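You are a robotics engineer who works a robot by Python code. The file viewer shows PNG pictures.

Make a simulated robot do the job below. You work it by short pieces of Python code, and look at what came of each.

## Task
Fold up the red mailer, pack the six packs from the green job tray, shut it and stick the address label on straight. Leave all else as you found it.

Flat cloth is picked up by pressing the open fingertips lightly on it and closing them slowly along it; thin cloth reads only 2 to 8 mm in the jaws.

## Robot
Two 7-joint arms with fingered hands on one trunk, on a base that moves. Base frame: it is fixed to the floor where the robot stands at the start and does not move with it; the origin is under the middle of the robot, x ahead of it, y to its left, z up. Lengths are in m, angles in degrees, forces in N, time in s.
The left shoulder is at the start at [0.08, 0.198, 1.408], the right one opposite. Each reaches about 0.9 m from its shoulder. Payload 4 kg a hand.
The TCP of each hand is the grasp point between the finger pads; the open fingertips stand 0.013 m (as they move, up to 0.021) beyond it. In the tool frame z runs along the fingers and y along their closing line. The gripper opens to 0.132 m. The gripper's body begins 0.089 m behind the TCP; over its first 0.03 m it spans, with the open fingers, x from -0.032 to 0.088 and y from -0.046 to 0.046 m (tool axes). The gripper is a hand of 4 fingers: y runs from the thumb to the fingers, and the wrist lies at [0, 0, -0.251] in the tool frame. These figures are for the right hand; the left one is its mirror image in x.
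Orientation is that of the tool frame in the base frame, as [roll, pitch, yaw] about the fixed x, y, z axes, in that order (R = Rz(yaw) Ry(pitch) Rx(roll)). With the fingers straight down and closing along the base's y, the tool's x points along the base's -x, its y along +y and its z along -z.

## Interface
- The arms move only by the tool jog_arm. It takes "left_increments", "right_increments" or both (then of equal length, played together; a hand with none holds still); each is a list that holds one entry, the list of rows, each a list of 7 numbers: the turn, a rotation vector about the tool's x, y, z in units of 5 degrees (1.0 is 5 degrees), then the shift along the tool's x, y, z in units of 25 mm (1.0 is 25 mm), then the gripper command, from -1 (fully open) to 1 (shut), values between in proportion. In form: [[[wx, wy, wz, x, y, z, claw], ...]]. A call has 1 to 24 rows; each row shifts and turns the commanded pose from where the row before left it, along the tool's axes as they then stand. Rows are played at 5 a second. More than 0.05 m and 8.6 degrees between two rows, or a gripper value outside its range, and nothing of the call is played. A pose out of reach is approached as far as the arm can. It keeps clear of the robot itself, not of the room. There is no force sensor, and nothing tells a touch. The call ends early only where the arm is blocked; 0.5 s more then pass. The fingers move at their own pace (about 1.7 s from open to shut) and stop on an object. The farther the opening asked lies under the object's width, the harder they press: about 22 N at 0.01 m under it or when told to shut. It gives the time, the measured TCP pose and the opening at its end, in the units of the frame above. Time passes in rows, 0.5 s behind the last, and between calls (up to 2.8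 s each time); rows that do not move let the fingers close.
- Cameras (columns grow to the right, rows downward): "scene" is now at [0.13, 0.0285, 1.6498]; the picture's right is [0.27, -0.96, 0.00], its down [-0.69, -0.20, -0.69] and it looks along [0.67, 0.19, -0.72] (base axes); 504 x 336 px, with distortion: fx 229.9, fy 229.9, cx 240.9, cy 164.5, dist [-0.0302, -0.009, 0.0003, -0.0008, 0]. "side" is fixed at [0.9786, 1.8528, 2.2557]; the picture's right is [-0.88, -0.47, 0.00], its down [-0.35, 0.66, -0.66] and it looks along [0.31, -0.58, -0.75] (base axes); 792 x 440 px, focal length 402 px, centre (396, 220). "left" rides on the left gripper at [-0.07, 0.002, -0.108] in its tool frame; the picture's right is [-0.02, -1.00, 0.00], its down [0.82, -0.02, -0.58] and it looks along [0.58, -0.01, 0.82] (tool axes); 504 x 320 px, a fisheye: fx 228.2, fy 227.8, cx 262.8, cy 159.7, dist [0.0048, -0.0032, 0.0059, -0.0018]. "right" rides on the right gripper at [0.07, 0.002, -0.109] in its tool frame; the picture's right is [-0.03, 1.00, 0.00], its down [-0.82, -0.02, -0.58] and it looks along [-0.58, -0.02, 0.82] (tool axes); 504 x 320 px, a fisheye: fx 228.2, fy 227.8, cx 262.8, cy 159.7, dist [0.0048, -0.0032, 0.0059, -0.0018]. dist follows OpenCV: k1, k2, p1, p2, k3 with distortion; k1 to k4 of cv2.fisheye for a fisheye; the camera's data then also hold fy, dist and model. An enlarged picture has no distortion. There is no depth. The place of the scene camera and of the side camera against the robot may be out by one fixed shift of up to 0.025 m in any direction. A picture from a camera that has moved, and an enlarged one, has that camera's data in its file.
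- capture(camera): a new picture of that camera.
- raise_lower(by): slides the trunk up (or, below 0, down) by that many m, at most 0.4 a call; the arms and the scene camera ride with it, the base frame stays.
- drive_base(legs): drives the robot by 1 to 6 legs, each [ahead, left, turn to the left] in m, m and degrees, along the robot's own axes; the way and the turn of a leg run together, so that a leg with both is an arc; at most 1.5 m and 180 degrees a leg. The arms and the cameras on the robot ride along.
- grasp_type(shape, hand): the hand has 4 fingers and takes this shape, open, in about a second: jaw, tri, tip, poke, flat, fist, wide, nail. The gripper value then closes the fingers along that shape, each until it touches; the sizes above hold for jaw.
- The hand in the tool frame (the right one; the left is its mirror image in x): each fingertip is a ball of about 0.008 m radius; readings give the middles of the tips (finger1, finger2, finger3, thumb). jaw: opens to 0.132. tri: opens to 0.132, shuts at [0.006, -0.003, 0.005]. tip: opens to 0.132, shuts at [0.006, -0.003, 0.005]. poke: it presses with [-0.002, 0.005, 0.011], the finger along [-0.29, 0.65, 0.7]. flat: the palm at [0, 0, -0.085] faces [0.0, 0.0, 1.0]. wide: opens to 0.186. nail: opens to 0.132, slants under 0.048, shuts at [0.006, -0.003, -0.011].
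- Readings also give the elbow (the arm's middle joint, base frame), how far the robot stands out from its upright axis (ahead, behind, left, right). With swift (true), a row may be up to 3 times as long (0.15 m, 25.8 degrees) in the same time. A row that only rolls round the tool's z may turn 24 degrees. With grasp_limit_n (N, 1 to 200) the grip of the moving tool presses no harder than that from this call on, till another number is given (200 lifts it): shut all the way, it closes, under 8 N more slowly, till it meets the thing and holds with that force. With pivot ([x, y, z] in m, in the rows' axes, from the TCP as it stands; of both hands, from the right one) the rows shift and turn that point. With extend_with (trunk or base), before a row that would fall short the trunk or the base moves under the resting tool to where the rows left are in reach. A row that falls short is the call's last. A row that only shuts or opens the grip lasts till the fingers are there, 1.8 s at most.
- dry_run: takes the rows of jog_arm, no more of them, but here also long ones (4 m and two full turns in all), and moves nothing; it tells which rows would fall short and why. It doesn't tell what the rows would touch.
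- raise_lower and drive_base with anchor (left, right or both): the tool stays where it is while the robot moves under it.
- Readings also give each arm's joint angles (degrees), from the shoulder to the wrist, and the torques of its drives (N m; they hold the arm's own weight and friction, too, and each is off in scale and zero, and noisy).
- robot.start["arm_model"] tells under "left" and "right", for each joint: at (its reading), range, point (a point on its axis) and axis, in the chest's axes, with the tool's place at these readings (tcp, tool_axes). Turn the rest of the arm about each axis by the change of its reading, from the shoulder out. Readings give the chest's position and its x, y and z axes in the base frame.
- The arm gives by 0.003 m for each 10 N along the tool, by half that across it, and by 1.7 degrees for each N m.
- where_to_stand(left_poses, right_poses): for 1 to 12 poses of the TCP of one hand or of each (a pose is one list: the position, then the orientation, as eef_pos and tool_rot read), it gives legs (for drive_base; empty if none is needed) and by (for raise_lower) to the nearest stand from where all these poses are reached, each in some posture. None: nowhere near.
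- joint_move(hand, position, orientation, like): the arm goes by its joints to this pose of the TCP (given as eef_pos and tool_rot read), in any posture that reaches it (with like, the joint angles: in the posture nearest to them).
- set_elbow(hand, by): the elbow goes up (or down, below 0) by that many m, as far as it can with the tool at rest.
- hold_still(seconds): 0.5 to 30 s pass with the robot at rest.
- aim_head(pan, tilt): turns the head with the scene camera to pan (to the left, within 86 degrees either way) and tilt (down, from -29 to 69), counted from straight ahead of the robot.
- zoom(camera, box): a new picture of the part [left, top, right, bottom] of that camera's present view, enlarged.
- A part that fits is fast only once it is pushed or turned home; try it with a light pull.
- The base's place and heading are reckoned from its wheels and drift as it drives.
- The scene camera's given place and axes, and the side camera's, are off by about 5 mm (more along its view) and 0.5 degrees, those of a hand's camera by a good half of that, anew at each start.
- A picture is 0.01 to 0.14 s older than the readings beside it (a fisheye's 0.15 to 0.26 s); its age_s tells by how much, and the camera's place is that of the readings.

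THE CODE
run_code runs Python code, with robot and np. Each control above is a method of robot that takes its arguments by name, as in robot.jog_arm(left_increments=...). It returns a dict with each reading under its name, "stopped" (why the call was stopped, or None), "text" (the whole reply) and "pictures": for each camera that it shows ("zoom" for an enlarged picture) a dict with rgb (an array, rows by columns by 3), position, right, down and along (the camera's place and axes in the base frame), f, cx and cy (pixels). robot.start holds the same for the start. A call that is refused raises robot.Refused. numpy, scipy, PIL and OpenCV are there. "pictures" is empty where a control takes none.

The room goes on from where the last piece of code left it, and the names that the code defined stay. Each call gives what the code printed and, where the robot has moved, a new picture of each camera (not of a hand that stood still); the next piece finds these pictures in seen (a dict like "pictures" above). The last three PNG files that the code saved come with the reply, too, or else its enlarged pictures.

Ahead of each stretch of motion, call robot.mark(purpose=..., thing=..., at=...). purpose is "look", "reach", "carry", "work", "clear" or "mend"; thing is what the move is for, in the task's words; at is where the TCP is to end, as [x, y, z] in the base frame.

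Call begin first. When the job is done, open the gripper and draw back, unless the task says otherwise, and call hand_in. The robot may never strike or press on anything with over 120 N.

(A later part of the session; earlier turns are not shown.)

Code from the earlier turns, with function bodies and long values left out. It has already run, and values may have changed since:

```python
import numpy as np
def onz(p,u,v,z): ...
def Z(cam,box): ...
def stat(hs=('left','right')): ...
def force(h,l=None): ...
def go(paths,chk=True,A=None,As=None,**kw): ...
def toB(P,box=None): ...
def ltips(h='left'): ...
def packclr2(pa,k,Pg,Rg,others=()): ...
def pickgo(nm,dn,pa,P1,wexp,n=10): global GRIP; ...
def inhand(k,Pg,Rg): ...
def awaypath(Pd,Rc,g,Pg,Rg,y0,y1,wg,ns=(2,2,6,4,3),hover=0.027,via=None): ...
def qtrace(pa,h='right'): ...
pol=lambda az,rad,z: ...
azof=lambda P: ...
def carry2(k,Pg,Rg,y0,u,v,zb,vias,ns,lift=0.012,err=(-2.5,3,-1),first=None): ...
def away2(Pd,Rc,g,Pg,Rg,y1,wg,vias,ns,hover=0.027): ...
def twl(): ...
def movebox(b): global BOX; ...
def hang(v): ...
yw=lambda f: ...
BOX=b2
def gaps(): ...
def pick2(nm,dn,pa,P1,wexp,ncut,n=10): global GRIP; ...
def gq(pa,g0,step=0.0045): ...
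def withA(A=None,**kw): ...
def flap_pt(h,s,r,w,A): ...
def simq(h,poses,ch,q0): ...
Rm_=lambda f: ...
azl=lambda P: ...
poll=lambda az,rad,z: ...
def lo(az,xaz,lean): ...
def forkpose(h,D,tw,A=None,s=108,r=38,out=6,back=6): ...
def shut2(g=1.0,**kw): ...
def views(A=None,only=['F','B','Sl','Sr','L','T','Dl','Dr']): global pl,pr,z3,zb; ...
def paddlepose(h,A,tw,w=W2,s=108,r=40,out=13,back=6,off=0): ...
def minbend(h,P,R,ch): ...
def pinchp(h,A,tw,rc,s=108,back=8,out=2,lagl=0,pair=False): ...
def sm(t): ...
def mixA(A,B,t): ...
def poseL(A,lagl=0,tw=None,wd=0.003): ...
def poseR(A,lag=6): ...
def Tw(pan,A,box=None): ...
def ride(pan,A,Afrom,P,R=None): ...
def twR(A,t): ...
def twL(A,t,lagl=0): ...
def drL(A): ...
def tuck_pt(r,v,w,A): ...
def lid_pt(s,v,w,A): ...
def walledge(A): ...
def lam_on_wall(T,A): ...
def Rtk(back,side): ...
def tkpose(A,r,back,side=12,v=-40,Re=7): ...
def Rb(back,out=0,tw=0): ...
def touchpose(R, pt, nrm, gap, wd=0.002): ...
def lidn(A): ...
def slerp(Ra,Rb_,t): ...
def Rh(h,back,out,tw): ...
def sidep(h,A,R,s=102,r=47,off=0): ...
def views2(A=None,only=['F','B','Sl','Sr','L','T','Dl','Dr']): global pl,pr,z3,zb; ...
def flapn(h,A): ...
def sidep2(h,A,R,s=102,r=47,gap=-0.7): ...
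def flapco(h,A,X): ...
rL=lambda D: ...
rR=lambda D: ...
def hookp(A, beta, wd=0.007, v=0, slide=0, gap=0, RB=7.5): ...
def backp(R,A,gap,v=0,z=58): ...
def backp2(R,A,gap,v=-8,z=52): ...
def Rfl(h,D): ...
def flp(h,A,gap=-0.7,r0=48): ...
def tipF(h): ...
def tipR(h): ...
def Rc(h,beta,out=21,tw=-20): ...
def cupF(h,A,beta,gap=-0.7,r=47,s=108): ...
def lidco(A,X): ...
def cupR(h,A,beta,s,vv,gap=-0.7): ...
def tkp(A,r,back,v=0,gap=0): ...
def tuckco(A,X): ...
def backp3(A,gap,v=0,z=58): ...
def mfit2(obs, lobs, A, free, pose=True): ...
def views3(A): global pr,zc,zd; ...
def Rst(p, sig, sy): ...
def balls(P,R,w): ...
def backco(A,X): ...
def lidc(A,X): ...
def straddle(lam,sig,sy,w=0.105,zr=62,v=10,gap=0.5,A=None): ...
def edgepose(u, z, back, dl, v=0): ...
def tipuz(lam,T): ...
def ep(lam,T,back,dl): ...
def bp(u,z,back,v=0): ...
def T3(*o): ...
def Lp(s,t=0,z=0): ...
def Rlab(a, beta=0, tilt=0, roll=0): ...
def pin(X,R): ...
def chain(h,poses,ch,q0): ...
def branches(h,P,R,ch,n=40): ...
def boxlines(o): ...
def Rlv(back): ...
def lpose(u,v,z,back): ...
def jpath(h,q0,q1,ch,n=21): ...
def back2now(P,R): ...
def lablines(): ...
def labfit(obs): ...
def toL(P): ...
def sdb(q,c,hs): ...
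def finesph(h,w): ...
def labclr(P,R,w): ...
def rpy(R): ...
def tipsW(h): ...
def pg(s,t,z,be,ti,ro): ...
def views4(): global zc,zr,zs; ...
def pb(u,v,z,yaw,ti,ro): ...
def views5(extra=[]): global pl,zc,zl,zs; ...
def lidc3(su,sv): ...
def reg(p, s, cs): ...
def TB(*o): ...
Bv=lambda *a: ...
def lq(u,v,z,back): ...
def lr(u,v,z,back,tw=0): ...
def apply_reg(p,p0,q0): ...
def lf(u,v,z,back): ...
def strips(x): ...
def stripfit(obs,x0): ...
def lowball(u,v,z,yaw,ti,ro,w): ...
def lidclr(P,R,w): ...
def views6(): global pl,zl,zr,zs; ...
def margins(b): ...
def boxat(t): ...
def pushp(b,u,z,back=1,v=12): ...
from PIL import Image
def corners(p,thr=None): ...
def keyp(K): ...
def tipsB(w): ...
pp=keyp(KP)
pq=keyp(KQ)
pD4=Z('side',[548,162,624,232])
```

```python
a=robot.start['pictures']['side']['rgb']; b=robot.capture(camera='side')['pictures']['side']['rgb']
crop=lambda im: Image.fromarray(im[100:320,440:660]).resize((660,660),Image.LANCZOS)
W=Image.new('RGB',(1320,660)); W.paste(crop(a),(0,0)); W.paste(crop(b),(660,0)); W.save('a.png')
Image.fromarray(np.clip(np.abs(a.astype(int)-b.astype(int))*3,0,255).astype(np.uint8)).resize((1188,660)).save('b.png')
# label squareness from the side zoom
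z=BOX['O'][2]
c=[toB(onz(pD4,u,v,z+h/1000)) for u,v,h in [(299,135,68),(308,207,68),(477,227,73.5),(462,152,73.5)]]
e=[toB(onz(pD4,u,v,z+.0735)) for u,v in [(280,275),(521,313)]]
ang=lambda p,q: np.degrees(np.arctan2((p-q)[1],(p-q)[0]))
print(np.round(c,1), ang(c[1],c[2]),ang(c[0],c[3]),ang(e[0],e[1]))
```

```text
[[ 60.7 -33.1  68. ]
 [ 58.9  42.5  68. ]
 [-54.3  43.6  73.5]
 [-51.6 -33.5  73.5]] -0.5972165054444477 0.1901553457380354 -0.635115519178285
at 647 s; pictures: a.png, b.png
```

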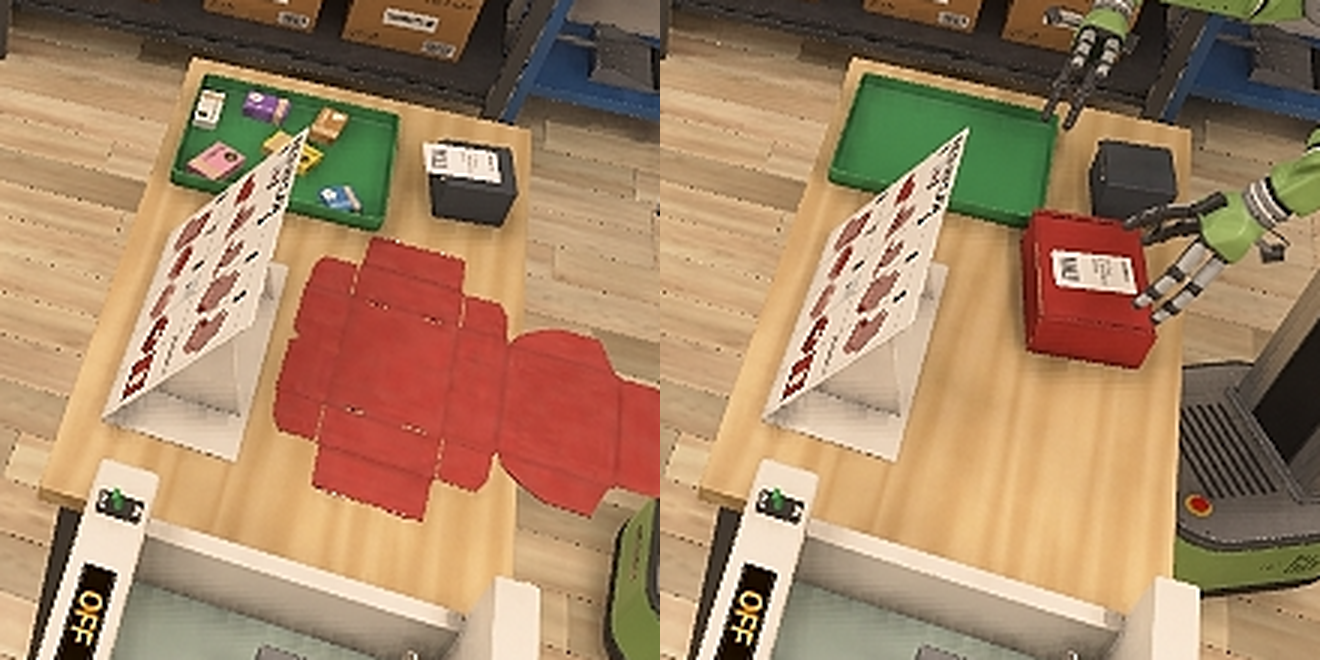

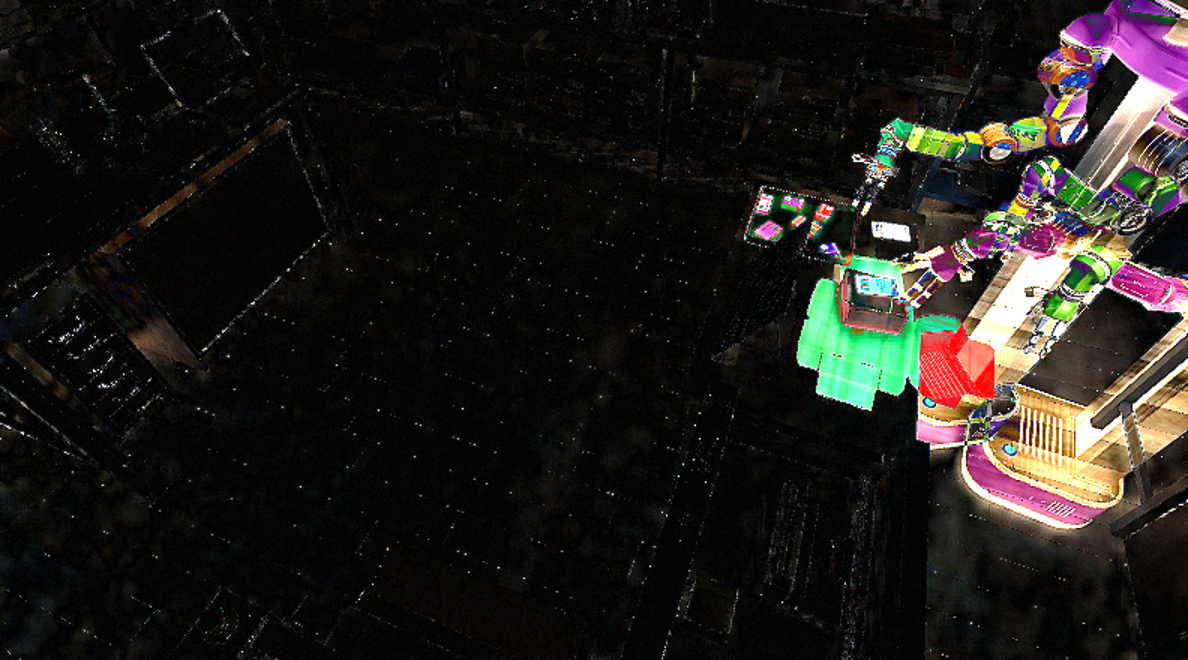

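Request:
hand_in()

```text
Handed in.
```

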